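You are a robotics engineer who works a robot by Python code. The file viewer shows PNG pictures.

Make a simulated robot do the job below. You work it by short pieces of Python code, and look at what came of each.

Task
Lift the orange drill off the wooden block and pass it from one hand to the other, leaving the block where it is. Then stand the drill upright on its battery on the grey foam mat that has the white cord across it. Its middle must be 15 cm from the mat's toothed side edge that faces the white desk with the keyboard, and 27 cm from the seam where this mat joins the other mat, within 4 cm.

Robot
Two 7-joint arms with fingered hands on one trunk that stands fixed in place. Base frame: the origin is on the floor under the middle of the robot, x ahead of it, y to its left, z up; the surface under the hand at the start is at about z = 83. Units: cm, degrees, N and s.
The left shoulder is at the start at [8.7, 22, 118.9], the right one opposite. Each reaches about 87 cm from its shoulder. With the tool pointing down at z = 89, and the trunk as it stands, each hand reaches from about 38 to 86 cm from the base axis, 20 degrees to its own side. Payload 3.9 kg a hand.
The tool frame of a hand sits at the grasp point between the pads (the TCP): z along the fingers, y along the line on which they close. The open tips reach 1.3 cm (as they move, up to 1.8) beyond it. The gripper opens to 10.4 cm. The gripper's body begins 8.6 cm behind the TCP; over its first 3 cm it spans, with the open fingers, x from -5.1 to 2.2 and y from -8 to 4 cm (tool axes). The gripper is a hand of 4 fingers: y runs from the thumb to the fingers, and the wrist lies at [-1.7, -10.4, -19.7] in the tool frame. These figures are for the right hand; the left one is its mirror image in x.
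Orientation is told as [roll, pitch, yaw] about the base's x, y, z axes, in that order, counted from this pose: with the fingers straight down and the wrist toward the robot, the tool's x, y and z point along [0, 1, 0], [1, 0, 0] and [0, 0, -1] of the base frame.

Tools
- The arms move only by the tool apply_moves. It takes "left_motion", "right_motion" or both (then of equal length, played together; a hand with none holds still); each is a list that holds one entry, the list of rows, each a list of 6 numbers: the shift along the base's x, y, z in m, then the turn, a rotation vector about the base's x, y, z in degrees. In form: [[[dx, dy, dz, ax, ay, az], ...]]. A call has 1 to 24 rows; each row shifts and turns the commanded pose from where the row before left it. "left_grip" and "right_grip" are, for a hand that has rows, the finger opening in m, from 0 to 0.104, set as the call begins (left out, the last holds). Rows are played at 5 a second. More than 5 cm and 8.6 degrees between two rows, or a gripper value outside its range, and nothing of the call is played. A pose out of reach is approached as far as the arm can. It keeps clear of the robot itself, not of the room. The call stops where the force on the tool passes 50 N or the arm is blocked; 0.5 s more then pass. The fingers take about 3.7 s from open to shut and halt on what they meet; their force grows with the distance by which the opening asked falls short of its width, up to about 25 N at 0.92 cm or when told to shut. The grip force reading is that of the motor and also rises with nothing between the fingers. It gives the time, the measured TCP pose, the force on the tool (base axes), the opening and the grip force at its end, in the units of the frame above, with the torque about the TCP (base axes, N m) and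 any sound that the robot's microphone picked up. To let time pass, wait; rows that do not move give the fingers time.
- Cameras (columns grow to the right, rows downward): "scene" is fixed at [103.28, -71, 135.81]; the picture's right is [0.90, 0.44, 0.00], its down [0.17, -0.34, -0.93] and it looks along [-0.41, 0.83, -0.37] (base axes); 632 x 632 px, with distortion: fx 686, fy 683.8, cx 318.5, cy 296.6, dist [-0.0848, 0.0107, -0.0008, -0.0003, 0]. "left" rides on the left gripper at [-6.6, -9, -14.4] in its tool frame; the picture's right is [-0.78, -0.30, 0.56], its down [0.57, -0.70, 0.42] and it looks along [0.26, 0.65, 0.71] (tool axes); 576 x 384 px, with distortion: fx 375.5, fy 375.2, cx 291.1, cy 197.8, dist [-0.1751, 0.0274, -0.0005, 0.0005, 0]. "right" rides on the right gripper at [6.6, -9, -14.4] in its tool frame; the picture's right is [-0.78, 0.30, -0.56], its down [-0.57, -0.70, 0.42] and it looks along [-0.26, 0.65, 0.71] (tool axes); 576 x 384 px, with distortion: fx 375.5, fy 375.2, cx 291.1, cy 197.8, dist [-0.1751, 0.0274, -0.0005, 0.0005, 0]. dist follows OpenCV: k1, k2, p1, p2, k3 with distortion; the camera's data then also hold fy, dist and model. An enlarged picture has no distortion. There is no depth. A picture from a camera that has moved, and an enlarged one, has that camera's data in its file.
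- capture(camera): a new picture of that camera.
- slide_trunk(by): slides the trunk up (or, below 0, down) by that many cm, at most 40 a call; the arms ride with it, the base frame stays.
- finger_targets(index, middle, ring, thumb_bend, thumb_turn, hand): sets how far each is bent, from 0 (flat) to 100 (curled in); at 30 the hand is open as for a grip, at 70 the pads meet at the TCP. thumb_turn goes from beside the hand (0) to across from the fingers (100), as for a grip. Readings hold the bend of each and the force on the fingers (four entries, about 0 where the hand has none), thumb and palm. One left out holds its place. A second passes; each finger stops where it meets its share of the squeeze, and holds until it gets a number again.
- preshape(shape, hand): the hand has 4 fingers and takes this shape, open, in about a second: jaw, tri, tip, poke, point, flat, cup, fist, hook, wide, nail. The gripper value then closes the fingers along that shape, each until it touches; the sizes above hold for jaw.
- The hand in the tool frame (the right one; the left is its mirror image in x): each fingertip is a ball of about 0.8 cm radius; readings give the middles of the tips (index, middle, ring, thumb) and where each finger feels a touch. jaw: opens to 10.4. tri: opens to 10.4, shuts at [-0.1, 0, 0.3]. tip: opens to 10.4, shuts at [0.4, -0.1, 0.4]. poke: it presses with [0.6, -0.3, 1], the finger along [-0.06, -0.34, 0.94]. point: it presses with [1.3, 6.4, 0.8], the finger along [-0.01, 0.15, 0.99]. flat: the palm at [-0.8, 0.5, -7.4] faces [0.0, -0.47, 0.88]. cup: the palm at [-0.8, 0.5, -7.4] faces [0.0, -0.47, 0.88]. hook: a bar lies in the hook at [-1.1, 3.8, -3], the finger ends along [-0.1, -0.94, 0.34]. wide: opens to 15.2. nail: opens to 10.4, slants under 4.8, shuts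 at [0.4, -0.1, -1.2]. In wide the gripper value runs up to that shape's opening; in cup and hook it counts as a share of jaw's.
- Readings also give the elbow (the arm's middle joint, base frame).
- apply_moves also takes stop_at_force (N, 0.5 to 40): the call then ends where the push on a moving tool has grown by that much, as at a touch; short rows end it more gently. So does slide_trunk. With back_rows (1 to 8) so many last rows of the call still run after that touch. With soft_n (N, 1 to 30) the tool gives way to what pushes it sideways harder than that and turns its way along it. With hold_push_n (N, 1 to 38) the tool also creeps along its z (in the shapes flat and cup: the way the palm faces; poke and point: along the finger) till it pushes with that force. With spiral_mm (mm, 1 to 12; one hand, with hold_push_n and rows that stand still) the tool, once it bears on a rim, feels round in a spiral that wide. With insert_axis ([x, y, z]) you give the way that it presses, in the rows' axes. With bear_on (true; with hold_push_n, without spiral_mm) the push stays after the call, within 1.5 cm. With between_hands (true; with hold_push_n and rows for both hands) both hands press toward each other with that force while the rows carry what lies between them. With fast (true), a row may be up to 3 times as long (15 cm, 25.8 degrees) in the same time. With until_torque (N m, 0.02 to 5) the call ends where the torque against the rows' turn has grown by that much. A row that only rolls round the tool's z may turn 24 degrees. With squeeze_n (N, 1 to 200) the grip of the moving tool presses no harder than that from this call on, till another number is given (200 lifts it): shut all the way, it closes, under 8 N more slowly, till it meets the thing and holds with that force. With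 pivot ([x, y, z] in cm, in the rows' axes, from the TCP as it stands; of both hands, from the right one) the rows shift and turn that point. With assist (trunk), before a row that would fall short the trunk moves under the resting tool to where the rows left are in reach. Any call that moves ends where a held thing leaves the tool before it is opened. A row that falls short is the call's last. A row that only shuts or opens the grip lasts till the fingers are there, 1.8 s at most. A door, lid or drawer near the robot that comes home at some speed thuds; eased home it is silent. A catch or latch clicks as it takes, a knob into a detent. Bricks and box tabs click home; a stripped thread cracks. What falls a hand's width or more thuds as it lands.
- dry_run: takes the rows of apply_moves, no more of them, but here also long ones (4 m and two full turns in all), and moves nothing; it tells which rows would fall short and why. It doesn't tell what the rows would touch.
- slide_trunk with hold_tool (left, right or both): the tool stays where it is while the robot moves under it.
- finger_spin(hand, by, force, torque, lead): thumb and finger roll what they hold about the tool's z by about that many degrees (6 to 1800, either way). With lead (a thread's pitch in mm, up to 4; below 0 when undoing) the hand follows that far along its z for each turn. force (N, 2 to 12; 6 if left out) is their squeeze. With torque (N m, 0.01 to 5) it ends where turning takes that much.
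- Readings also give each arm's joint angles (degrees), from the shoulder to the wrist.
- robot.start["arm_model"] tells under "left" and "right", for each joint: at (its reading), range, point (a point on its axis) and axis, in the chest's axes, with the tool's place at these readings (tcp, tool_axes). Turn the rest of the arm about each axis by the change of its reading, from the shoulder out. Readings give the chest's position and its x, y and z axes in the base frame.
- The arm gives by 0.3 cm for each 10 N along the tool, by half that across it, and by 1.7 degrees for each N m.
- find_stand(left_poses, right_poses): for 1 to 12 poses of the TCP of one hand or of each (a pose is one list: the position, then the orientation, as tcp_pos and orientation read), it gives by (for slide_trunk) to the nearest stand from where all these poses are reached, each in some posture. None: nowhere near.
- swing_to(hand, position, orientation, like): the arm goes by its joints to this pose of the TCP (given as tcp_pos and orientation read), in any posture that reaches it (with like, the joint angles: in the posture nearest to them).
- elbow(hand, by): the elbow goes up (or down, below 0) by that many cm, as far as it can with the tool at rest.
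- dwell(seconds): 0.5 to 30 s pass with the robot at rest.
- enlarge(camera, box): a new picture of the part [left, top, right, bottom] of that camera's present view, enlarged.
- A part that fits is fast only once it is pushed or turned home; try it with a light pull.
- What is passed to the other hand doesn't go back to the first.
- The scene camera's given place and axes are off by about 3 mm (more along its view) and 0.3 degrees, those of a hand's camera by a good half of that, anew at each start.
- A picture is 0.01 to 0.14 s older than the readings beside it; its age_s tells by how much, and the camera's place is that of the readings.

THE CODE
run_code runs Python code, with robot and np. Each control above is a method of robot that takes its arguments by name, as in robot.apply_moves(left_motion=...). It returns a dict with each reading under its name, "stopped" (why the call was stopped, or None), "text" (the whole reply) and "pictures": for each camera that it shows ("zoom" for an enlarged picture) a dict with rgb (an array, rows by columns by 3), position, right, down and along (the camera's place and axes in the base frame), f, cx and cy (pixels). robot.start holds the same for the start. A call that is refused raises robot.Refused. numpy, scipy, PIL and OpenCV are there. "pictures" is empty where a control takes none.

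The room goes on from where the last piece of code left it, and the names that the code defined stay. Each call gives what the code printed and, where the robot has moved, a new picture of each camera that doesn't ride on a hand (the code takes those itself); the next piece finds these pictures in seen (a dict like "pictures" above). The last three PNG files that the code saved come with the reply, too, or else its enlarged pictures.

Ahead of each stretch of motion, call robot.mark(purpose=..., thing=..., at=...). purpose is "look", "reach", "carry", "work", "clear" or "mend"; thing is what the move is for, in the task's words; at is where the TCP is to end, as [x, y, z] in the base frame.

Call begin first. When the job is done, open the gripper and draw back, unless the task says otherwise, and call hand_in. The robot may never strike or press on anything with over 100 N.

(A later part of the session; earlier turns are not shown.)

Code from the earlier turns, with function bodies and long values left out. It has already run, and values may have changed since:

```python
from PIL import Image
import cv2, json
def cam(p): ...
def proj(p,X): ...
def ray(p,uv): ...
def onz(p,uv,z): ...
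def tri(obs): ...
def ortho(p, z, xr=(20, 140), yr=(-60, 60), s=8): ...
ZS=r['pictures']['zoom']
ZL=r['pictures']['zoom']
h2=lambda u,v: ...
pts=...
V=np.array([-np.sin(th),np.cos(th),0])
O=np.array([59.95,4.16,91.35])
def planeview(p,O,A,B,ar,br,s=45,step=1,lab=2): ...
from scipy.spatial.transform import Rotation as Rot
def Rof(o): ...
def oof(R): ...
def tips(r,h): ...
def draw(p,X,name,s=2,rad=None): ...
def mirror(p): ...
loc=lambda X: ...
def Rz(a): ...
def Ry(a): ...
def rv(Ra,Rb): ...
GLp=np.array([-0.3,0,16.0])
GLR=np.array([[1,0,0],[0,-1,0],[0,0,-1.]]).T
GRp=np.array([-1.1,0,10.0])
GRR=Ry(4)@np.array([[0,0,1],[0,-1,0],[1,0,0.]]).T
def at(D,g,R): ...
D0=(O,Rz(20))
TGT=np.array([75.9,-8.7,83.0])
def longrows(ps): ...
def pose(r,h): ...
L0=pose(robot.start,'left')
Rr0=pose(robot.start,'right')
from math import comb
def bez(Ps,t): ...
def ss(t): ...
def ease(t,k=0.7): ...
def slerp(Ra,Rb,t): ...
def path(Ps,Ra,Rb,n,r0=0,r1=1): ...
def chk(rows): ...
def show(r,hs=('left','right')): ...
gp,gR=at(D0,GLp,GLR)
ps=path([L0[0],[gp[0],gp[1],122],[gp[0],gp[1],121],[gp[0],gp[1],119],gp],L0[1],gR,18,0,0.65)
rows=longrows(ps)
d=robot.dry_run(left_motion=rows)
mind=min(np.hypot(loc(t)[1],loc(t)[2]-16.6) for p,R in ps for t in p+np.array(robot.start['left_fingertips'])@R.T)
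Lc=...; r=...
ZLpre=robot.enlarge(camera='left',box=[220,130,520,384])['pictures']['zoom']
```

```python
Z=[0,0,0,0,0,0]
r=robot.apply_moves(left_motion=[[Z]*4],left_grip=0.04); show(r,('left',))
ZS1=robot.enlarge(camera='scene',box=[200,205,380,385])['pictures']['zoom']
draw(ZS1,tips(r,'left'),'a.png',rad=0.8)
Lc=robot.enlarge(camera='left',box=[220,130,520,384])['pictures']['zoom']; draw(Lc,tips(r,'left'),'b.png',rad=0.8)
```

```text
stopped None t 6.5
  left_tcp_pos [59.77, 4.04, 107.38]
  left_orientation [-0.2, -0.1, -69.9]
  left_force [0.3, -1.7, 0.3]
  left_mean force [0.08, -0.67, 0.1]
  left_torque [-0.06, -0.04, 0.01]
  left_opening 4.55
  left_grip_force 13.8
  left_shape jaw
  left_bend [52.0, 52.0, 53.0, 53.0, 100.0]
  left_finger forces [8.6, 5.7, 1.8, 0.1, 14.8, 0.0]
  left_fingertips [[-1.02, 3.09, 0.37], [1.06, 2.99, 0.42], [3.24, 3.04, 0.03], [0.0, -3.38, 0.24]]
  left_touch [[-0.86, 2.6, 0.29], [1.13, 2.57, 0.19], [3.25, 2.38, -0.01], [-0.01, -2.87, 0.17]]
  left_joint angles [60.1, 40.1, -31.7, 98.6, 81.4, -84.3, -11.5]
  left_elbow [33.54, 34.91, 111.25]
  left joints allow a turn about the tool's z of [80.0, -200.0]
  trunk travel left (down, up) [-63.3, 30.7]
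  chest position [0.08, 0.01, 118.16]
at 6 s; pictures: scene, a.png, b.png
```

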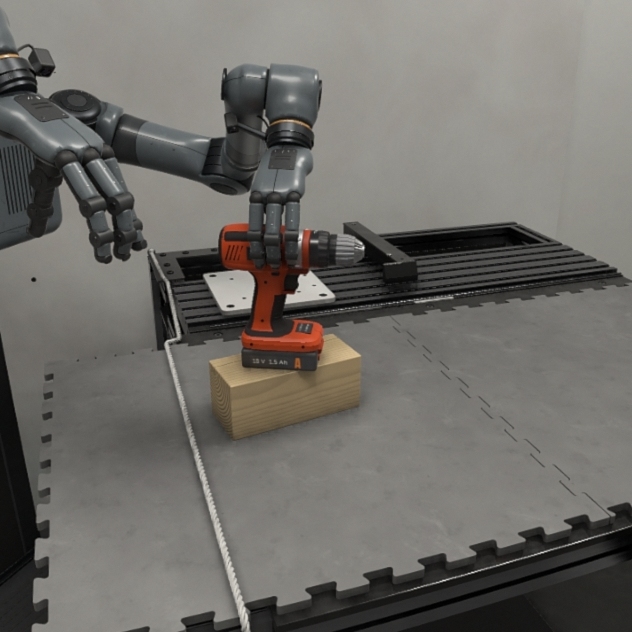

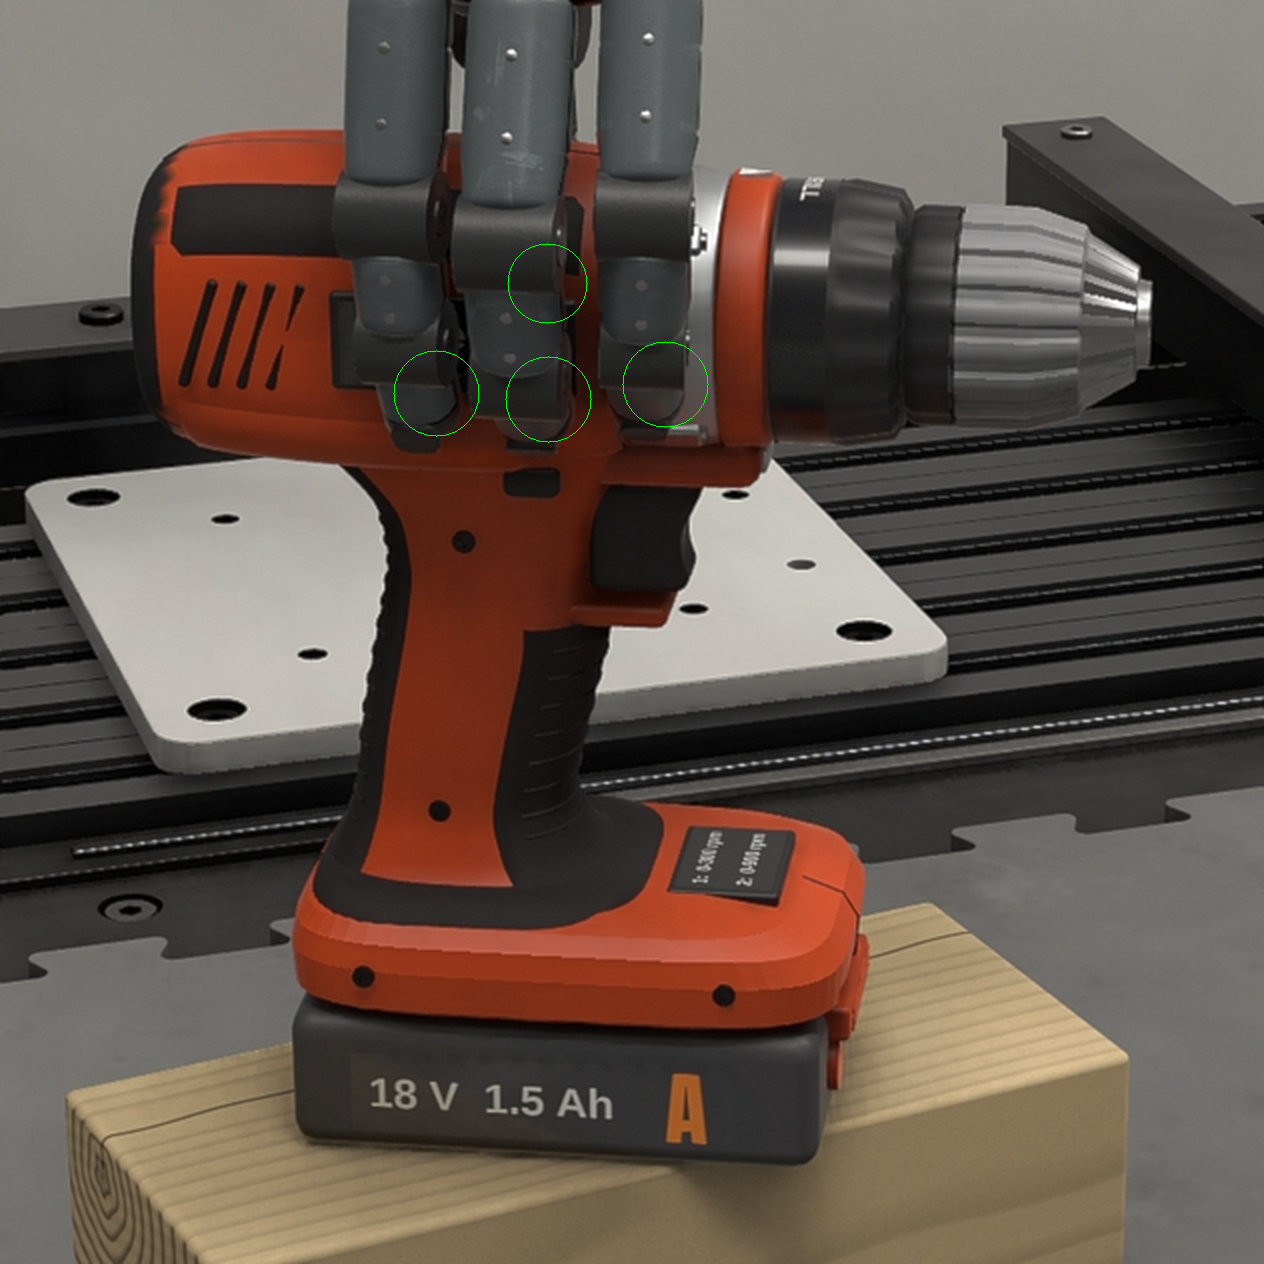

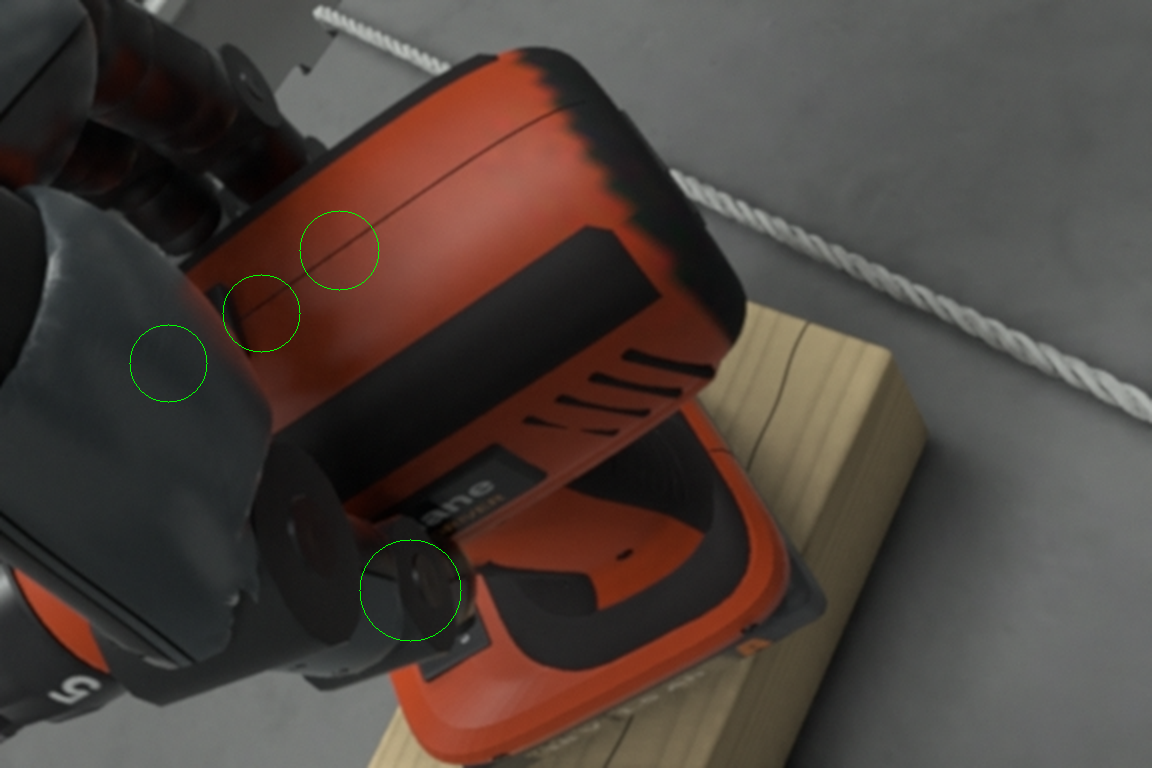

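```python
rG=r; Lg=pose(r,'left')
robot.mark(purpose='carry',thing='orange drill',at=[float(x) for x in Lg[0]+[0,0,4]])
r=robot.apply_moves(left_motion=[[Z,Z]+[[0,0,d/100,0,0,0] for d in(0.3,0.6,0.9,1.0,0.8,0.4)]],left_grip=0.0); show(r,('left',))
ZS1=robot.enlarge(camera='scene',box=[190,175,390,385])['pictures']['zoom']
draw(ZS1,tips(r,'left'),'a.png',rad=0.8)
Lc=robot.enlarge(camera='left',box=[220,130,520,384])['pictures']['zoom']; draw(Lc,tips(r,'left'),'b.png',rad=0.8)
```

```text
stopped None t 9.1
  left_tcp_pos [59.76, 4.14, 111.33]
  left_orientation [-0.4, 0.0, -69.8]
  left_force [-1.2, 0.3, -8.7]
  left_torque [-0.05, 0.09, 0.01]
  left_opening 4.16
  left_grip_force 24.7
  left_shape jaw
  left_bend [53.0, 53.0, 53.0, 55.0, 100.0]
  left_finger forces [14.2, 7.6, 3.2, 0.0, 25.0, 0.1]
  left_fingertips [[-0.86, 2.96, 0.47], [1.16, 2.98, 0.6], [3.2, 2.97, 0.03], [0.0, -3.38, 0.24]]
  left_touch [[-0.9, 2.52, 0.27], [1.12, 2.47, 0.37], [3.2, 2.36, -0.11], [0.01, -2.88, 0.11]]
  left_joint angles [64.4, 40.2, -29.8, 96.9, 83.9, -87.8, -10.1]
  left_elbow [34.41, 34.02, 113.15]
  left joints allow a turn about the tool's z of [70.0, -190.0]
  trunk travel left (down, up) [-63.3, 30.7]
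  chest position [0.1, 0.01, 118.21]
at 9 s; pictures: scene, a.png, b.png
```

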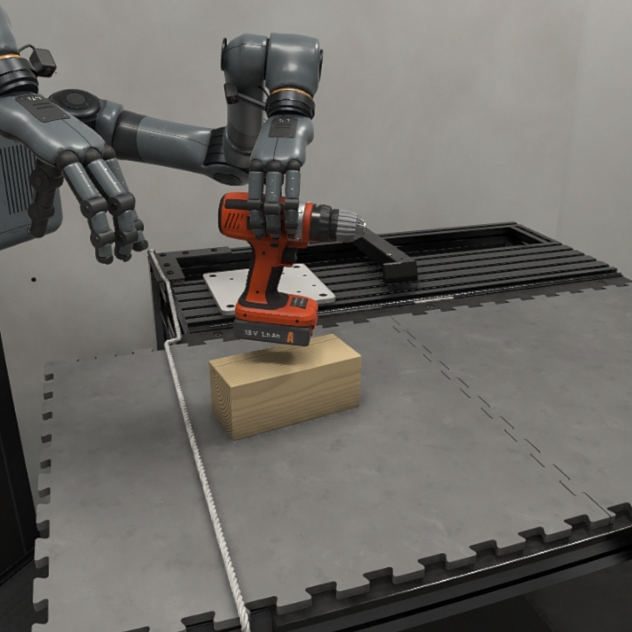

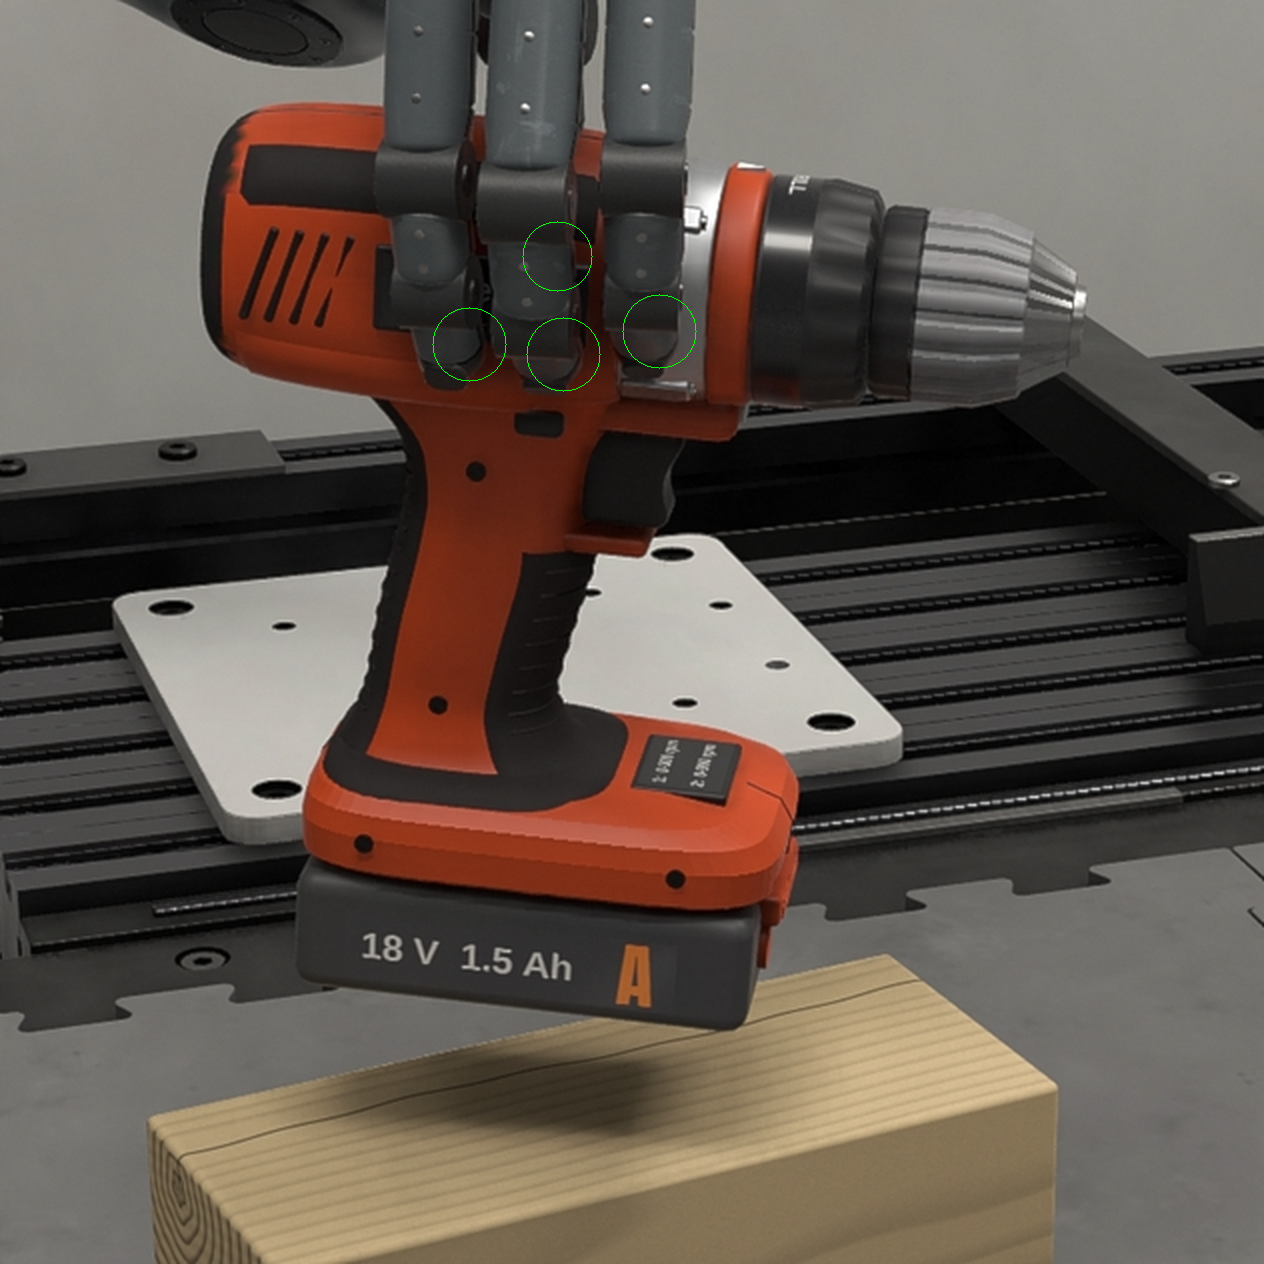

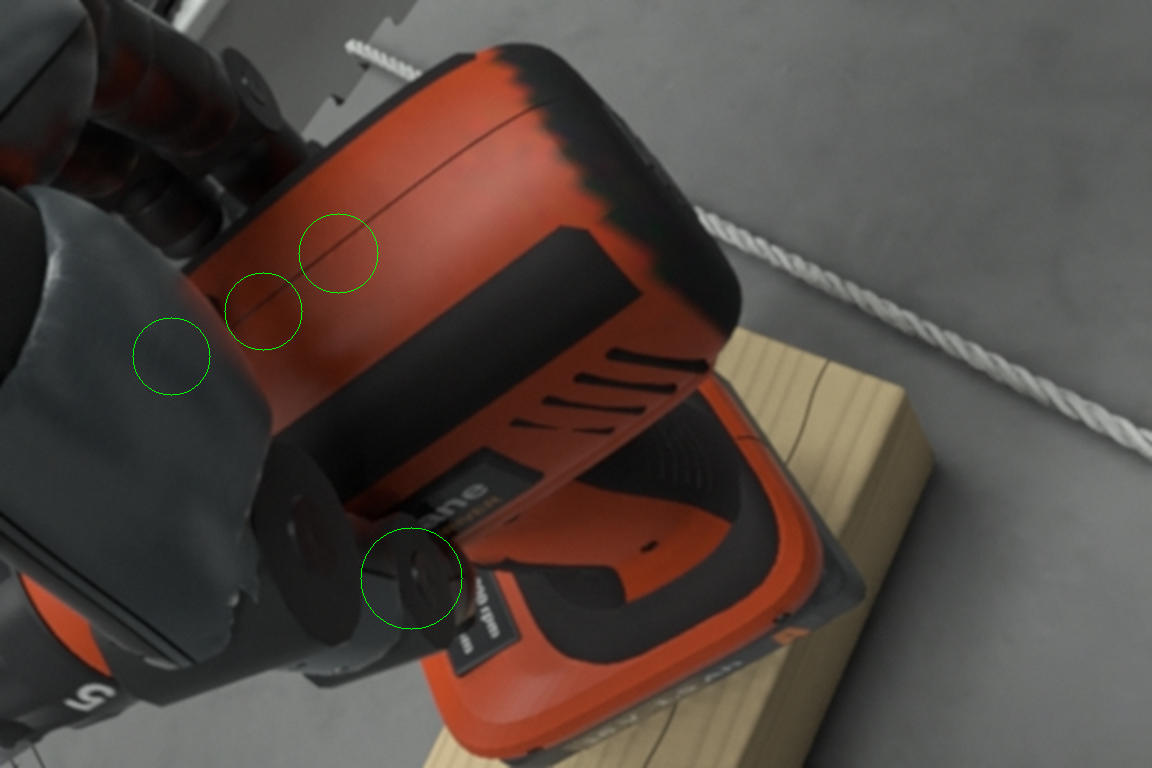

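```python
from scipy.optimize import least_squares
rLift=r; ZS_l=ZS1; Lc_l=Lc
def onv(p,uv,v):
    o,d=ray(p,uv); t=(v-(o-O)@V)/(d@V); return loc(o+t*d)
F={'su':onv(ZS,h2(463,542),-1.7),'sl':onv(ZS,h2(439,811),-1.7),'ff':onv(ZS,h2(724,996),-3.65),'fr':onv(ZS,h2(363,977),-3.65),
   'tri':onv(ZS,h2(755,173),0),'seam':onv(ZS,h2(804,876),0),'lfn':onv(ZS,h2(779,903),-1.55),'lff':onv(ZS,h2(796,832),1.55),'tip':onv(ZS,h2(1146,322),0),'vent':onv(ZS,h2(212,285),-2.75)}
for k in F: print(k,F[k])
def fit(obs,Dg,prior=None):
    def res(x):
        R=Rot.from_rotvec(x[3:],degrees=True).as_matrix()@Dg[1]; o=Dg[0]+x[:3]
        e=[proj(p,o+R@np.array(f))-np.array(uv) for p,f,uv in obs]
        if prior is not None: e.append(prior(o,R))
        return np.concatenate(e)
    s=least_squares(res,np.zeros(6)); x=s.x
    D=(Dg[0]+x[:3],Rot.from_rotvec(x[3:],degrees=True).as_matrix()@Dg[1])
    print('origin',D[0],'roll,pitch,yaw',Rot.from_matrix(D[1]).as_euler('xyz',degrees=True),'rms',np.sqrt(np.mean(s.fun**2)))
    return D
ob={'su':(476,471),'sl':(438,705),'ff':(675,879),'fr':(363,844),'tri':(751,166),'seam':(747,783),'lfn':(725,802),'lff':(741,745),'tip':(1079,323),'vent':(274,232)}
D1=fit([(ZS_l,F[k],h2(*v)) for k,v in ob.items()],D0)
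print('TCP in drill',D1[1].T@(pose(rLift,'left')[0]-D1[0]),'before',loc(Lg[0]))
r=robot.dwell(seconds=1.0); show(r,('left',))
ZS2=robot.enlarge(camera='scene',box=[190,175,390,385])['pictures']['zoom']
g0=cv2.cvtColor(ZS_l['rgb'],cv2.COLOR_RGB2GRAY); g1=cv2.cvtColor(ZS2['rgb'],cv2.COLOR_RGB2GRAY)
p0=np.array([h2(*v) for v in ob.values()],np.float32)
p1,st,_=cv2.calcOpticalFlowPyrLK(g0,g1,p0,None,winSize=(15,15)); print(p1-p0)
```

```text
su [-1.08 -1.7  12.19]
sl [-1.72 -1.7   6.57]
ff [ 4.1  -3.65  3.83]
fr [-2.93 -3.65  3.87]
tri [ 4.34 -0.   19.14]
seam [ 5.23 -0.    4.74]
lfn [ 4.91 -1.55  4.86]
lff [4.89 1.55 4.99]
tip [11.7  -0.   16.48]
vent [-5.44 -2.75 17.49]
origin [58.71  4.25 95.26] roll,pitch,yaw [ 0.71  4.25 20.2 ] rms 0.4413200050457222
TCP in drill [-0.25 -0.27 16.1 ] before [-0.21 -0.05 16.03]
stopped None t 10.1
  left_tcp_pos [59.78, 4.15, 111.32]
  left_orientation [-0.4, 0.0, -69.8]
  left_force [0.8, 0.4, -8.7]
  left_mean force [-0.04, -0.14, -8.93]
  left_torque [-0.08, 0.06, -0.02]
  left_opening 4.15
  left_grip_force 25.0
  left_shape jaw
  left_bend [53.0, 53.0, 53.0, 56.0, 100.0]
  left_finger forces [14.4, 9.0, 3.4, 0.1, 26.5, 0.0]
  left_fingertips [[-0.86, 2.96, 0.47], [1.08, 2.94, 0.43], [3.2, 2.97, 0.03], [0.0, -3.38, 0.24]]
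  left_touch [[-0.88, 2.44, 0.3], [1.08, 2.53, 0.39], [3.22, 2.42, -0.09], [0.01, -2.86, 0.11]]
  left_joint angles [64.4, 40.2, -29.8, 96.9, 83.9, -87.8, -10.1]
  left_elbow [34.41, 34.02, 113.15]
  trunk travel left (down, up) [-63.3, 30.7]
  chest position [0.11, 0.01, 118.21]
[[ 0.53  0.05]
 [ 0.88  0.13]
 [ 1.06 -0.3 ]
 [ 1.02  0.2 ]
 [-0.09 -0.37]
 [ 1.14 -0.3 ]
 [ 0.96 -0.3 ]
 [ 0.99 -0.33]
 [ 0.1  -0.65]
 [ 0.28  0.16]]
at 10 s; pictures: scene, 030_zoom.png
```

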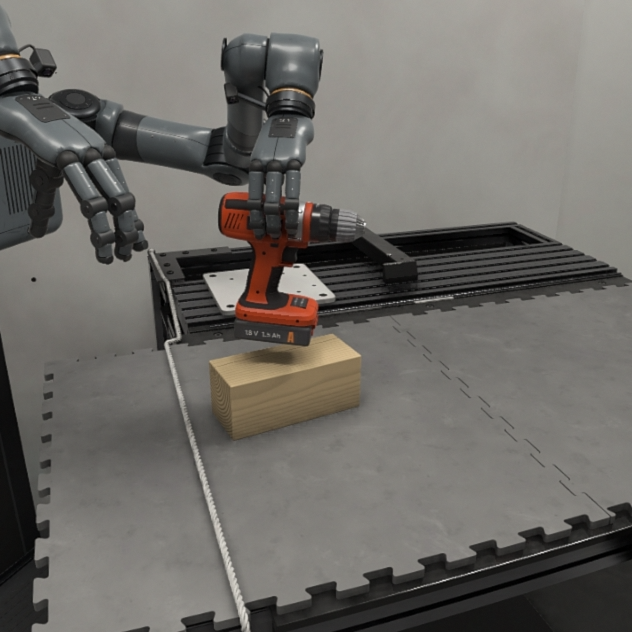

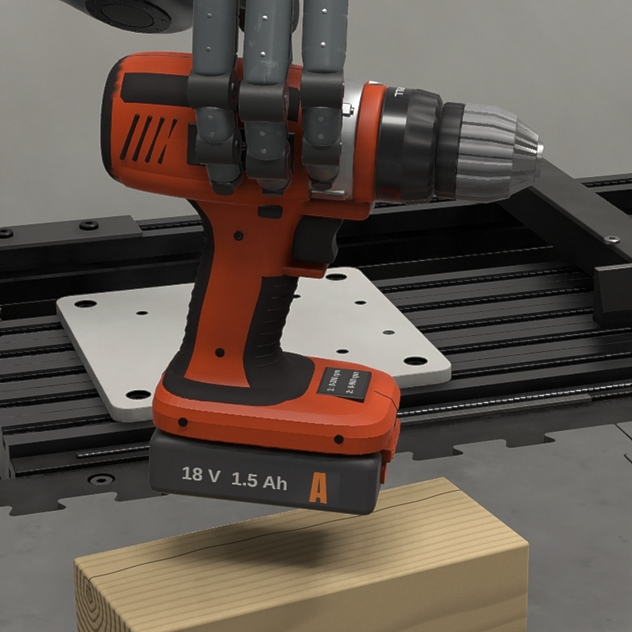

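```python
rNow=r
def cs(p):
    q=dict(p); q['position']=np.array(p['position'])+0.42*np.array(p['right'])+np.array([0,0,0.1]); return q
P={}
for k,o in pts.items():
    P[k],e=tri([(cs(o[0][0]),o[0][1]),o[1]]); print(k,loc(P[k]),np.array(e))
O=O+0.42*np.array(ZS['right'])+[0,0,0.1]   # frame of the features F
D0=(O,Rz(20))
print([ (k,loc(P[k])) for k in('triangle','seam start','label front near','label front far')])
m=lambda f:np.array(f)*[1,-1,1]
F['ltr']=onv(cs(ZS),h2(330,293),-2.85); F['lbr']=onv(cs(ZS),h2(333,388),-2.9); F['ltf']=onv(cs(ZS),h2(576,300),-2.85); F['lbf']=onv(cs(ZS),h2(576,396),-2.9)
Dchk=fit([(ZLpre,m(F['ltr']),h2(499,440)),(ZLpre,m(F['lbr']),h2(547,471)),(ZLpre,m(F['sl']),h2(623,552)),(ZLpre,m(F['fr']),h2(747,626))]+[(cs(ZS),F[k],proj(cs(ZS),O+Rz(20)@F[k])) for k in ob],D0)
D1=fit([(cs(ZS_l),F[k],h2(*v)) for k,v in ob.items()]+[(Lc_l,m(F['ltr']),h2(485,447)),(Lc_l,m(F['lbr']),h2(543,475)),(Lc_l,m(F['sl']),h2(649,547)),(Lc_l,m(F['fr']),h2(783,616))],D1)
Lp=pose(rNow,'left'); Rp=pose(rNow,'right')
GLp=D1[1].T@(Lp[0]-D1[0]); GLR=D1[1].T@Lp[1]; print(GLp)
def Rx(a): return Rot.from_euler('x',a,degrees=True).as_matrix()
# right grasp: x up, y=-u, z=-v ; pitched down 5, turned 12 deg toward the nose, rolled with the handle's slant
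GRR=Ry(8)@Rz(12)@Rx(5)@np.array([[0,0,1],[-1,0,0],[0,-1,0.]]).T
GRp=np.array([-0.95,0,9.25]); print(GRR)
for n,t in dict(i=[0.9,2.6,0.4],m=[-1.1,2.6,0.4],r=[-3.2,2.6,0],t=[0,-2.8,0.25],ro=[-3.5,6,0],to=[0,-6,0.1],rpip=[-4.8,3.5,-4]).items(): print(n,GRp+GRR@t)
for hh,pos,hp in[(135,[60,3,96],135),(135,[62,0,96],135),(130,[62,2,96],135),(140,[60,3,96],140),(125,[64,0,96],130)]:
    DH=(np.array(pos,float),Rz(hh)@Ry(4)); DP=(TGT-Rz(hp)@[1.2,0,0],Rz(hp))
    def back(ps,d): return ps[0]-ps[1][:,2]*d,ps[1]
    LH=at(DH,GLp,GLR); RH=at(DH,GRp,GRR); RP=at(DP,GRp,GRR)
    Lup=(LH[0]+[0,0,8],LH[1]); Law=(LH[0]+[-6,18,9],Rz(-30)@LH[1])
    Ls=[Lp,LH,LH,Lup,Law,Law,Law]
    Rs=[Rp,back(RH,10),RH,RH,(RP[0]+[0,0,11],RP[1]),RP,back(RP,10)]
    d=robot.dry_run(left_motion=longrows(Ls),right_motion=longrows(Rs))
    print(hh,pos,d['text'].split('\n')[:-2]); print('  ',LH[0],oof(LH[1]),RH[0],oof(RH[1]))
```

```text
block far-left top [ 7.46  9.57 -0.08] [0.12 0.12]
block far-right top [12.15  2.63 -0.03] [0.12 0.12]
triangle [ 4.73  0.03 19.24] [0.03 0.03]
label front near [ 5.4  -1.53  5.  ] [0.07 0.07]
label front far [5.36 1.58 5.11] [0.05 0.05]
label rear far [3.28 1.51 5.18] [0.11 0.11]
seam start [5.73 0.01 4.89] [0.09 0.09]
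sw front near [ 0.97 -0.64 19.76] [0. 0.]
sw front far [ 0.94  0.73 19.8 ] [0.01 0.01]
sw rear near [-0.56 -0.6  19.79] [0.02 0.02]
sw rear far [-0.56  0.71 19.84] [0.01 0.01]
[('triangle', array([ 4.31, -0.02, 19.14])), ('seam start', array([ 5.31, -0.03,  4.79])), ('label front near', array([ 4.98, -1.58,  4.9 ])), ('label front far', array([4.94, 1.53, 5.01]))]
origin [60.34  4.22 91.43] roll,pitch,yaw [-0.4  -0.08 21.39] rms 1.3482637683889984
origin [59.13  4.32 95.36] roll,pitch,yaw [ 0.45  4.13 21.05] rms 0.8995865425237779
[-0.6  -0.26 15.96]
[[ 0.16 -0.97  0.19]
 [-0.09 -0.21 -0.97]
 [ 0.98  0.14 -0.12]]
i [-3.25 -1.01 10.44]
m [-3.56 -0.84  8.48]
r [-3.97 -0.27  6.46]
t [1.81 0.34 8.84]
ro [-7.31 -0.95  6.62]
to [4.88 1.15 8.42]
rpip [-5.86  3.58  5.46]
135 [60, 3, 96] ['every row is in reach']
   [ 59.83   3.55 111.96] [-0.26 -0.45 44.18] [ 60.21   2.79 105.29] [ 82.47 -11.73 -32.74]
135 [62, 0, 96] ['every row is in reach']
   [ 61.83   0.55 111.96] [-0.26 -0.45 44.18] [ 62.21  -0.21 105.29] [ 82.47 -11.73 -32.74]
130 [62, 2, 96] ["right hand would fall short: row 2, 3 (row 2: the arm would meet the robot's body; short by 3.1 cm and 0.0 degrees; another posture of the arm reaches the last pose; with assist the robot looks for a place from which the rows are in reach)"]
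   [ 61.87   2.56 111.96] [-0.26 -0.45 39.18] [ 62.19   1.77 105.29] [ 82.47 -11.73 -37.74]
140 [60, 3, 96] ['every row is in reach']
   [ 59.78   3.53 111.96] [-0.26 -0.45 49.18] [ 60.23   2.81 105.29] [ 82.47 -11.73 -27.74]
125 [64, 0, 96] ["right hand would fall short: row 2, 3, 4 (row 2: the arm would meet the robot's body; short by 7.7 cm and 0.0 degrees; another posture of the arm reaches the last pose; with assist the robot looks for a place from which the rows are in reach)"]
   [ 63.92   0.57 111.96] [-0.26 -0.45 34.18] [ 64.17  -0.25 105.29] [ 82.47 -11.73 -42.74]
at 10 s; pictures: scene
```

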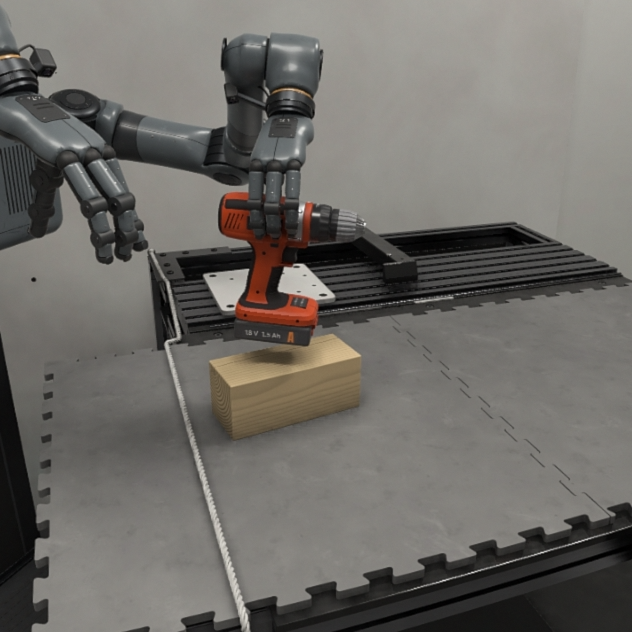

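```python
D1=(D1[0],Rz(-0.5)@D1[1]); GLp=D1[1].T@(Lp[0]-D1[0]); GLR=D1[1].T@Lp[1]
for hh,pos,hp in[(140,[62,0,96],140),(146,[62,0,96],146),(140,[65,-3,96],135),(140,[62,0,99],140),(140,[59,0,96],140),(140,[62,3,96],140)]:
    DH=(np.array(pos,float),Rz(hh)@Ry(4)); DP=(TGT-Rz(hp)@[1.2,0,0],Rz(hp))
    LH=at(DH,GLp,GLR); RH=at(DH,GRp,GRR); RP=at(DP,GRp,GRR)
    Lup=(LH[0]+[0,0,8],LH[1]); Law=(LH[0]+[-6,18,9],Rz(-30)@LH[1])
    d=robot.dry_run(left_motion=longrows([Lp,LH,LH,Lup,Law,Law,Law]),right_motion=longrows([Rp,back(RH,9),RH,RH,(RP[0]+[0,0,11],RP[1]),RP,back(RP,10)]))
    print(hh,pos,d['text'].split('\n')[:-2])
DH=(np.array([62,0,96.]),Rz(140)@Ry(4)); LH=at(DH,GLp,GLR); RH=at(DH,GRp,GRR); Rpre=back(RH,9)
n=20
pl=path([Lp[0],LH[0]],Lp[1],LH[1],n)
pr=path([Rp[0],back(RH,17)[0],Rpre[0]],Rp[1],Rpre[1],n,0,0.92)
rl,rr=longrows(pl),longrows(pr); print(chk(rl),chk(rr))
print(robot.dry_run(left_motion=rl,right_motion=rr)['text'])
for (a,A),(b,B) in list(zip(pl,pr))[::2]:
    Rd=A@GLR.T; od=a-Rd@GLp
    T=(b+np.array(robot.start['right_fingertips'])@B.T-od)@Rd
    print(T[0],T[2],T[3])
```

```text
140 [62, 0, 96] ['every row is in reach']
146 [62, 0, 96] ['every row is in reach']
140 [65, -3, 96] ['every row is in reach']
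140 [62, 0, 99] ['every row is in reach']
140 [59, 0, 96] ['every row is in reach']
140 [62, 3, 96] ['every row is in reach']
(20, np.float64(0.2816303988784), np.float64(7.4529097397065005)) (20, np.float64(1.3603807705813087), np.float64(5.716593467382895))
every row is in reach
left fingertips at the last pose, as now bent (base frame): [[64.3, 2.2, 111.6], [62.8, 3.5, 111.6], [61.1, 4.8, 112.0], [59.5, -2.1, 111.6]]
right fingertips at the last pose, as now bent (base frame): [[62.8, -10.3, 108.9], [63.2, -10.7, 106.7], [63.2, -11.5, 104.4], [52.5, -5.2, 105.3]]
[ -8.98 -26.61  20.69] [-10.73 -30.94  20.86] [-20.58 -23.51  19.97]
[-12.17 -24.52  20.05] [-14.51 -28.54  19.72] [-23.12 -19.7   18.84]
[-15.74 -20.82  19.02] [-18.75 -24.23  18.  ] [-25.32 -13.78  17.19]
[-18.68 -15.68  17.75] [-22.19 -18.17  15.95] [-25.91  -6.38  15.32]
[-20.13  -9.69  16.42] [-23.76 -11.07  13.83] [-24.06   1.3   13.51]
[-19.71  -3.78  15.14] [-23.01  -4.11  11.86] [-19.71   7.82  11.95]
[-17.68   1.13  14.04] [-20.31   1.54  10.21] [-13.75  12.02  10.77]
[-14.79   4.47  13.19] [-16.64   5.21   8.97] [-7.54 13.52 10.  ]
[-11.92   6.26  12.62] [-13.13   6.99   8.17] [-2.35 12.89  9.61]
[-9.69  7.01 12.31] [-10.49   7.59   7.75] [ 1.2  11.26  9.48]
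[-8.25  7.19 12.21] [-8.93  7.86  7.64] [3.14 9.9  9.45]
at 10 s; pictures: scene
```

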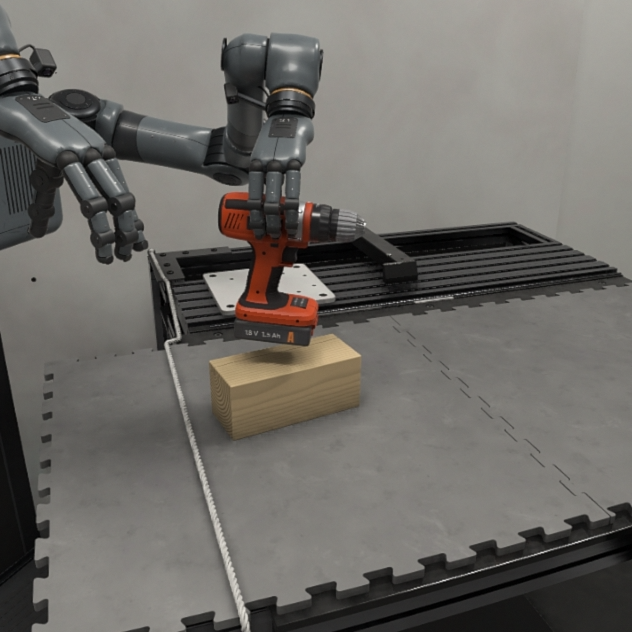

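```python
robot.mark(purpose='carry',thing='orange drill',at=[float(x) for x in LH[0]])
r=robot.apply_moves(left_motion=rl,right_motion=rr); show(r); rPre=r
ZS3=cs(robot.enlarge(camera='scene',box=[170,165,410,405])['pictures']['zoom'])
Lp=pose(r,'left'); Rd=Lp[1]@GLR.T; D2=(Lp[0]-Rd@GLp,Rd)
W=lambda D,f:D[0]+D[1]@np.array(f,float)
mk=[W(D2,m(F[k])) for k in F]
draw(ZS3,mk,'a.png')
Rc=robot.capture(camera='right')['pictures']['right']; draw(Rc,mk,'c.png')
Lc=robot.enlarge(camera='left',box=[220,130,520,384])['pictures']['zoom']; draw(Lc,mk,'b.png')
```

```text
stopped None t 15.5
  left_tcp_pos [61.63, 0.62, 111.92]
  left_orientation [-0.2, -0.5, 49.4]
  left_force [0.1, 0.8, -9.2]
  left_torque [-0.07, -0.08, -0.02]
  left_opening 4.12
  left_grip_force 24.8
  left_shape jaw
  left_bend [53.0, 53.0, 53.0, 56.0, 99.0]
  left_finger forces [14.3, 8.7, 2.6, 0.0, 25.2, 0.0]
  left_fingertips [[-0.86, 2.96, 0.47], [1.08, 2.94, 0.43], [3.26, 2.94, 0.11], [-0.12, -3.42, 0.28]]
  left_touch [[-0.86, 2.51, 0.28], [1.09, 2.48, 0.38], [3.07, 2.46, 0.0], [-0.11, -2.85, 0.05]]
  left_joint angles [95.4, 30.9, -70.1, 87.4, 66.0, -114.7, 117.2]
  left_elbow [37.52, 24.83, 125.36]
  right_tcp_pos [57.63, -8.12, 106.49]
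  right_orientation [82.6, -11.8, -28.0]
  right_force [-0.5, 0.1, -0.1]
  right_torque [-0.01, 0.0, -0.04]
  right_opening 10.36
  right_grip_force 0.0
  right_shape jaw
  right_bend [30.0, 30.0, 30.0, 30.0, 98.0]
  right_finger forces [0.0, 0.1, 0.1, 0.0, 0.0, 0.0]
  right_fingertips [[1.16, 5.98, 0.24], [-1.1, 5.94, 0.41], [-3.49, 6.03, 0.02], [-0.01, -5.99, 0.12]]
  right_joint angles [6.3, 43.9, -11.0, 122.3, -156.7, 21.5, -80.5]
  right_elbow [12.93, -41.99, 97.41]
  left joints allow a turn about the tool's z of [180.0, -50.0]
  right joints allow a turn about the tool's z of [260.0, -140.0]
  trunk travel left (down, up) [-63.3, 30.7]
  chest position [0.19, -0.09, 118.09]
at 16 s; pictures: scene, a.png, c.png, b.png
```

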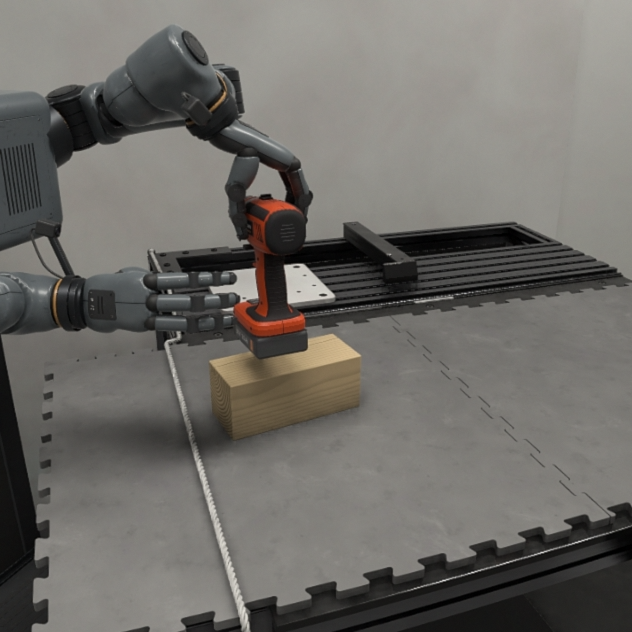

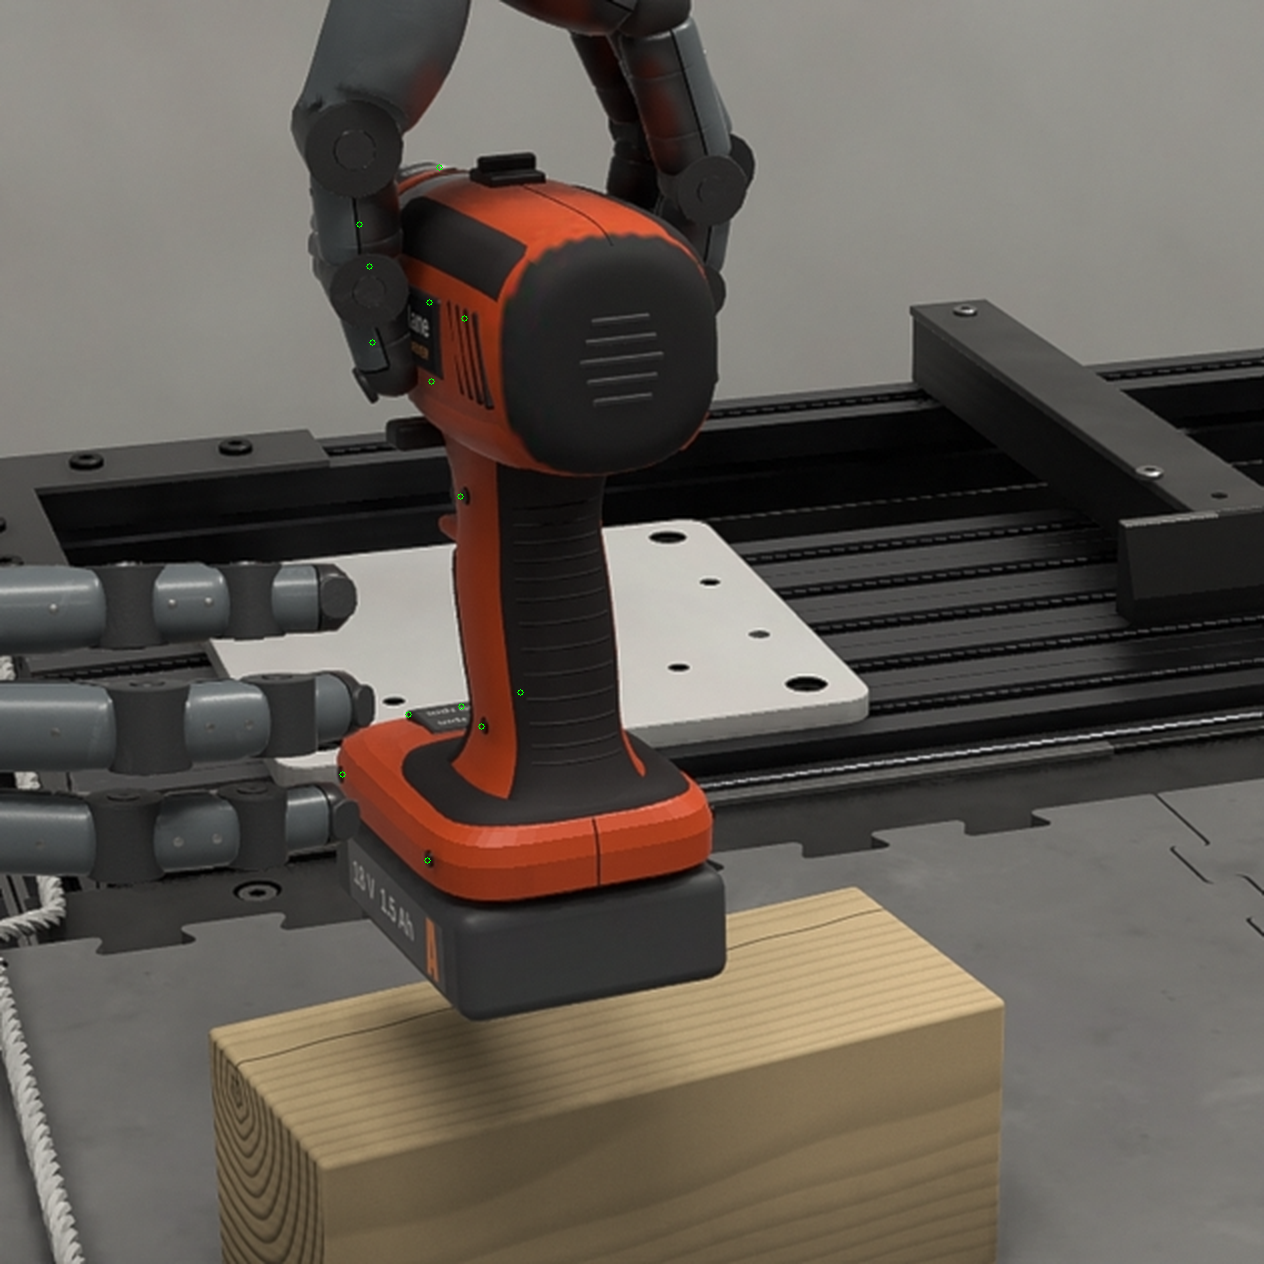

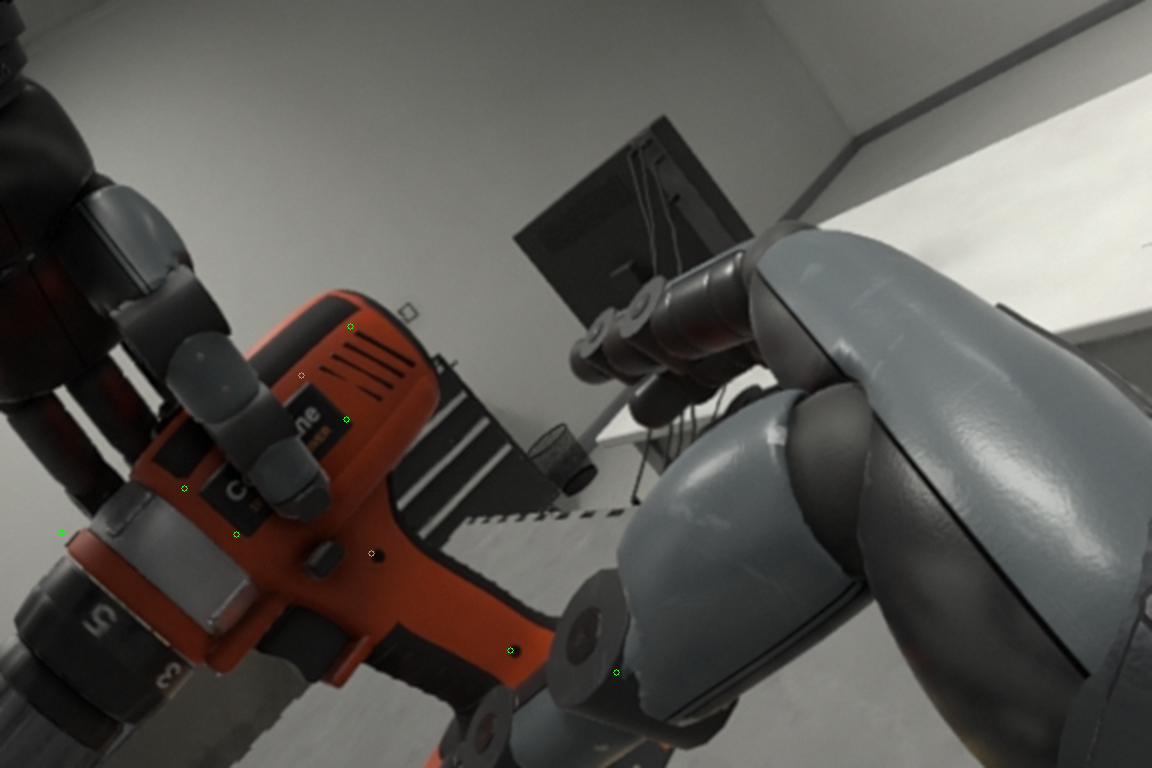

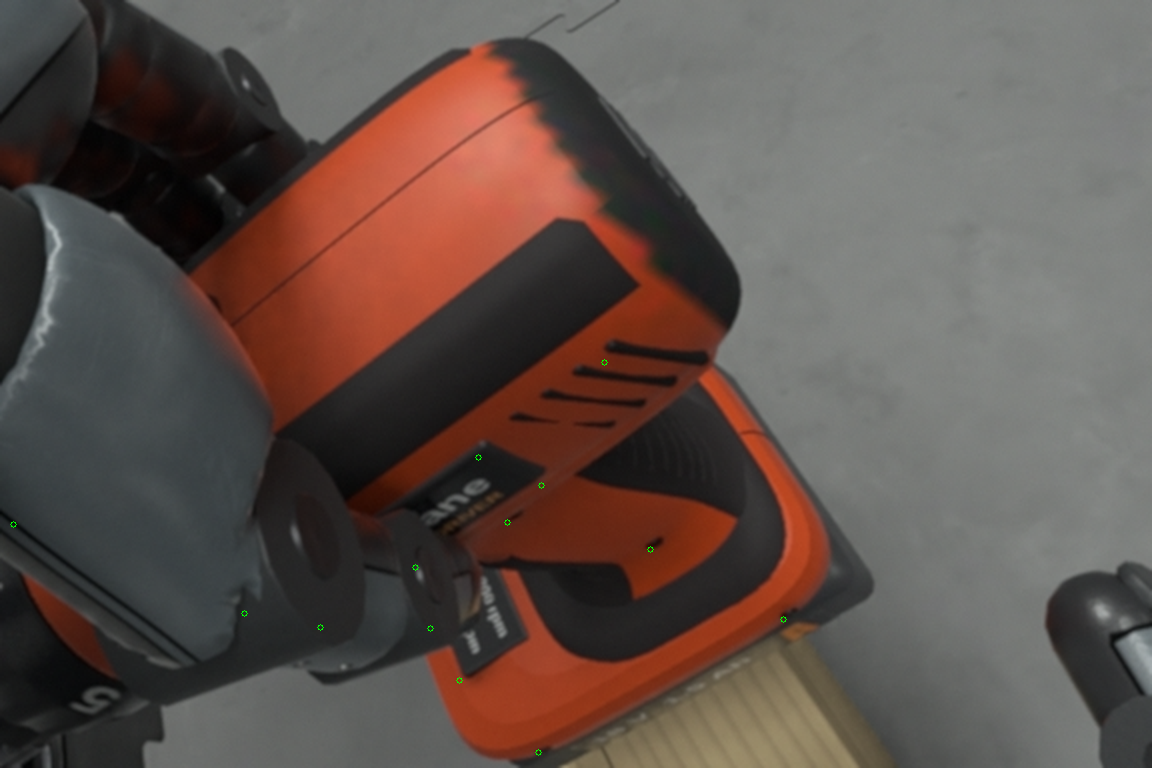

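```python
for k,uv,v in[('ltr',(330,293),-2.68),('lbr',(333,388),-2.75),('ltf',(576,300),-2.68),('lbf',(576,396),-2.75),('su',(463,542),-1.65),('sl',(439,811),-1.65)]: F[k]=onv(cs(ZS),h2(*uv),v)
obs=[(Rc,m(F[k]),h2(*v)) for k,v in dict(su=(378,556),sl=(515,651),ltr=(311,382),lbr=(352,422),ltf=(200,492),lbf=(248,536)).items()]
obs+=[(ZS3,m(F[k]),h2(*v)) for k,v in dict(su=(465,496),sl=(485,725),fr=(430,858),ff=(341,774),lbr=(442,379)).items()]
obs+=[(Lc,m(F[k]),h2(*v)) for k,v in dict(ltr=(481,440),lbr=(546,469),sl=(655,543),fr=(790,614)).items()]
D2=fit(obs,D2)
inD=lambda D,X:(np.array(X)-D[0])@D[1]
def onplane(p,uv,D,ax,val):
    o,d=ray(p,uv); o=inD(D,o); d=d@D[1]; return o+d*(val-o[ax])/d[ax]
F['rs_top']=onplane(ZS3,h2(594,820),D2,0,-4.6); F['rs_bot']=onplane(ZS3,h2(599,885),D2,0,-4.85)
F['rv_top']=onplane(ZS3,h2(621,318),D2,0,-7.6); F['rv_bot']=onplane(ZS3,h2(623,400),D2,0,-7.6)
print([F[k] for k in('rs_top','rs_bot','rv_top','rv_bot')])
ZRc=robot.enlarge(camera='right',box=[70,220,316,384])['pictures']['zoom']
im=planeview(ZRc,D2[0],D2[1][:,0],D2[1][:,2],(-8,8),(3,17),s=60,lab=1)
for t in([0.9,2.6,0.4],[-1.1,2.6,0.4],[-3.2,2.6,0],[0,-2.8,0.25],[0,-4,0.25],[0,-6,0.1]):
    q=GRp+GRR@t; cv2.circle(im,(int((q[0]+8)*60),int((17-q[2])*60)),51,(0,255,0),1)
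Image.fromarray(im).save('a.png')
```

```text
origin [61.9   0.05 95.88] roll,pitch,yaw [  0.15   3.99 140.66] rms 1.8723261932645034
[array([-4.6 ,  0.04,  4.89]), array([-4.85,  0.09,  3.32]), array([-7.6 , -0.  , 17.66]), array([-7.6 ,  0.03, 15.81])]
at 16 s; pictures: a.png
```

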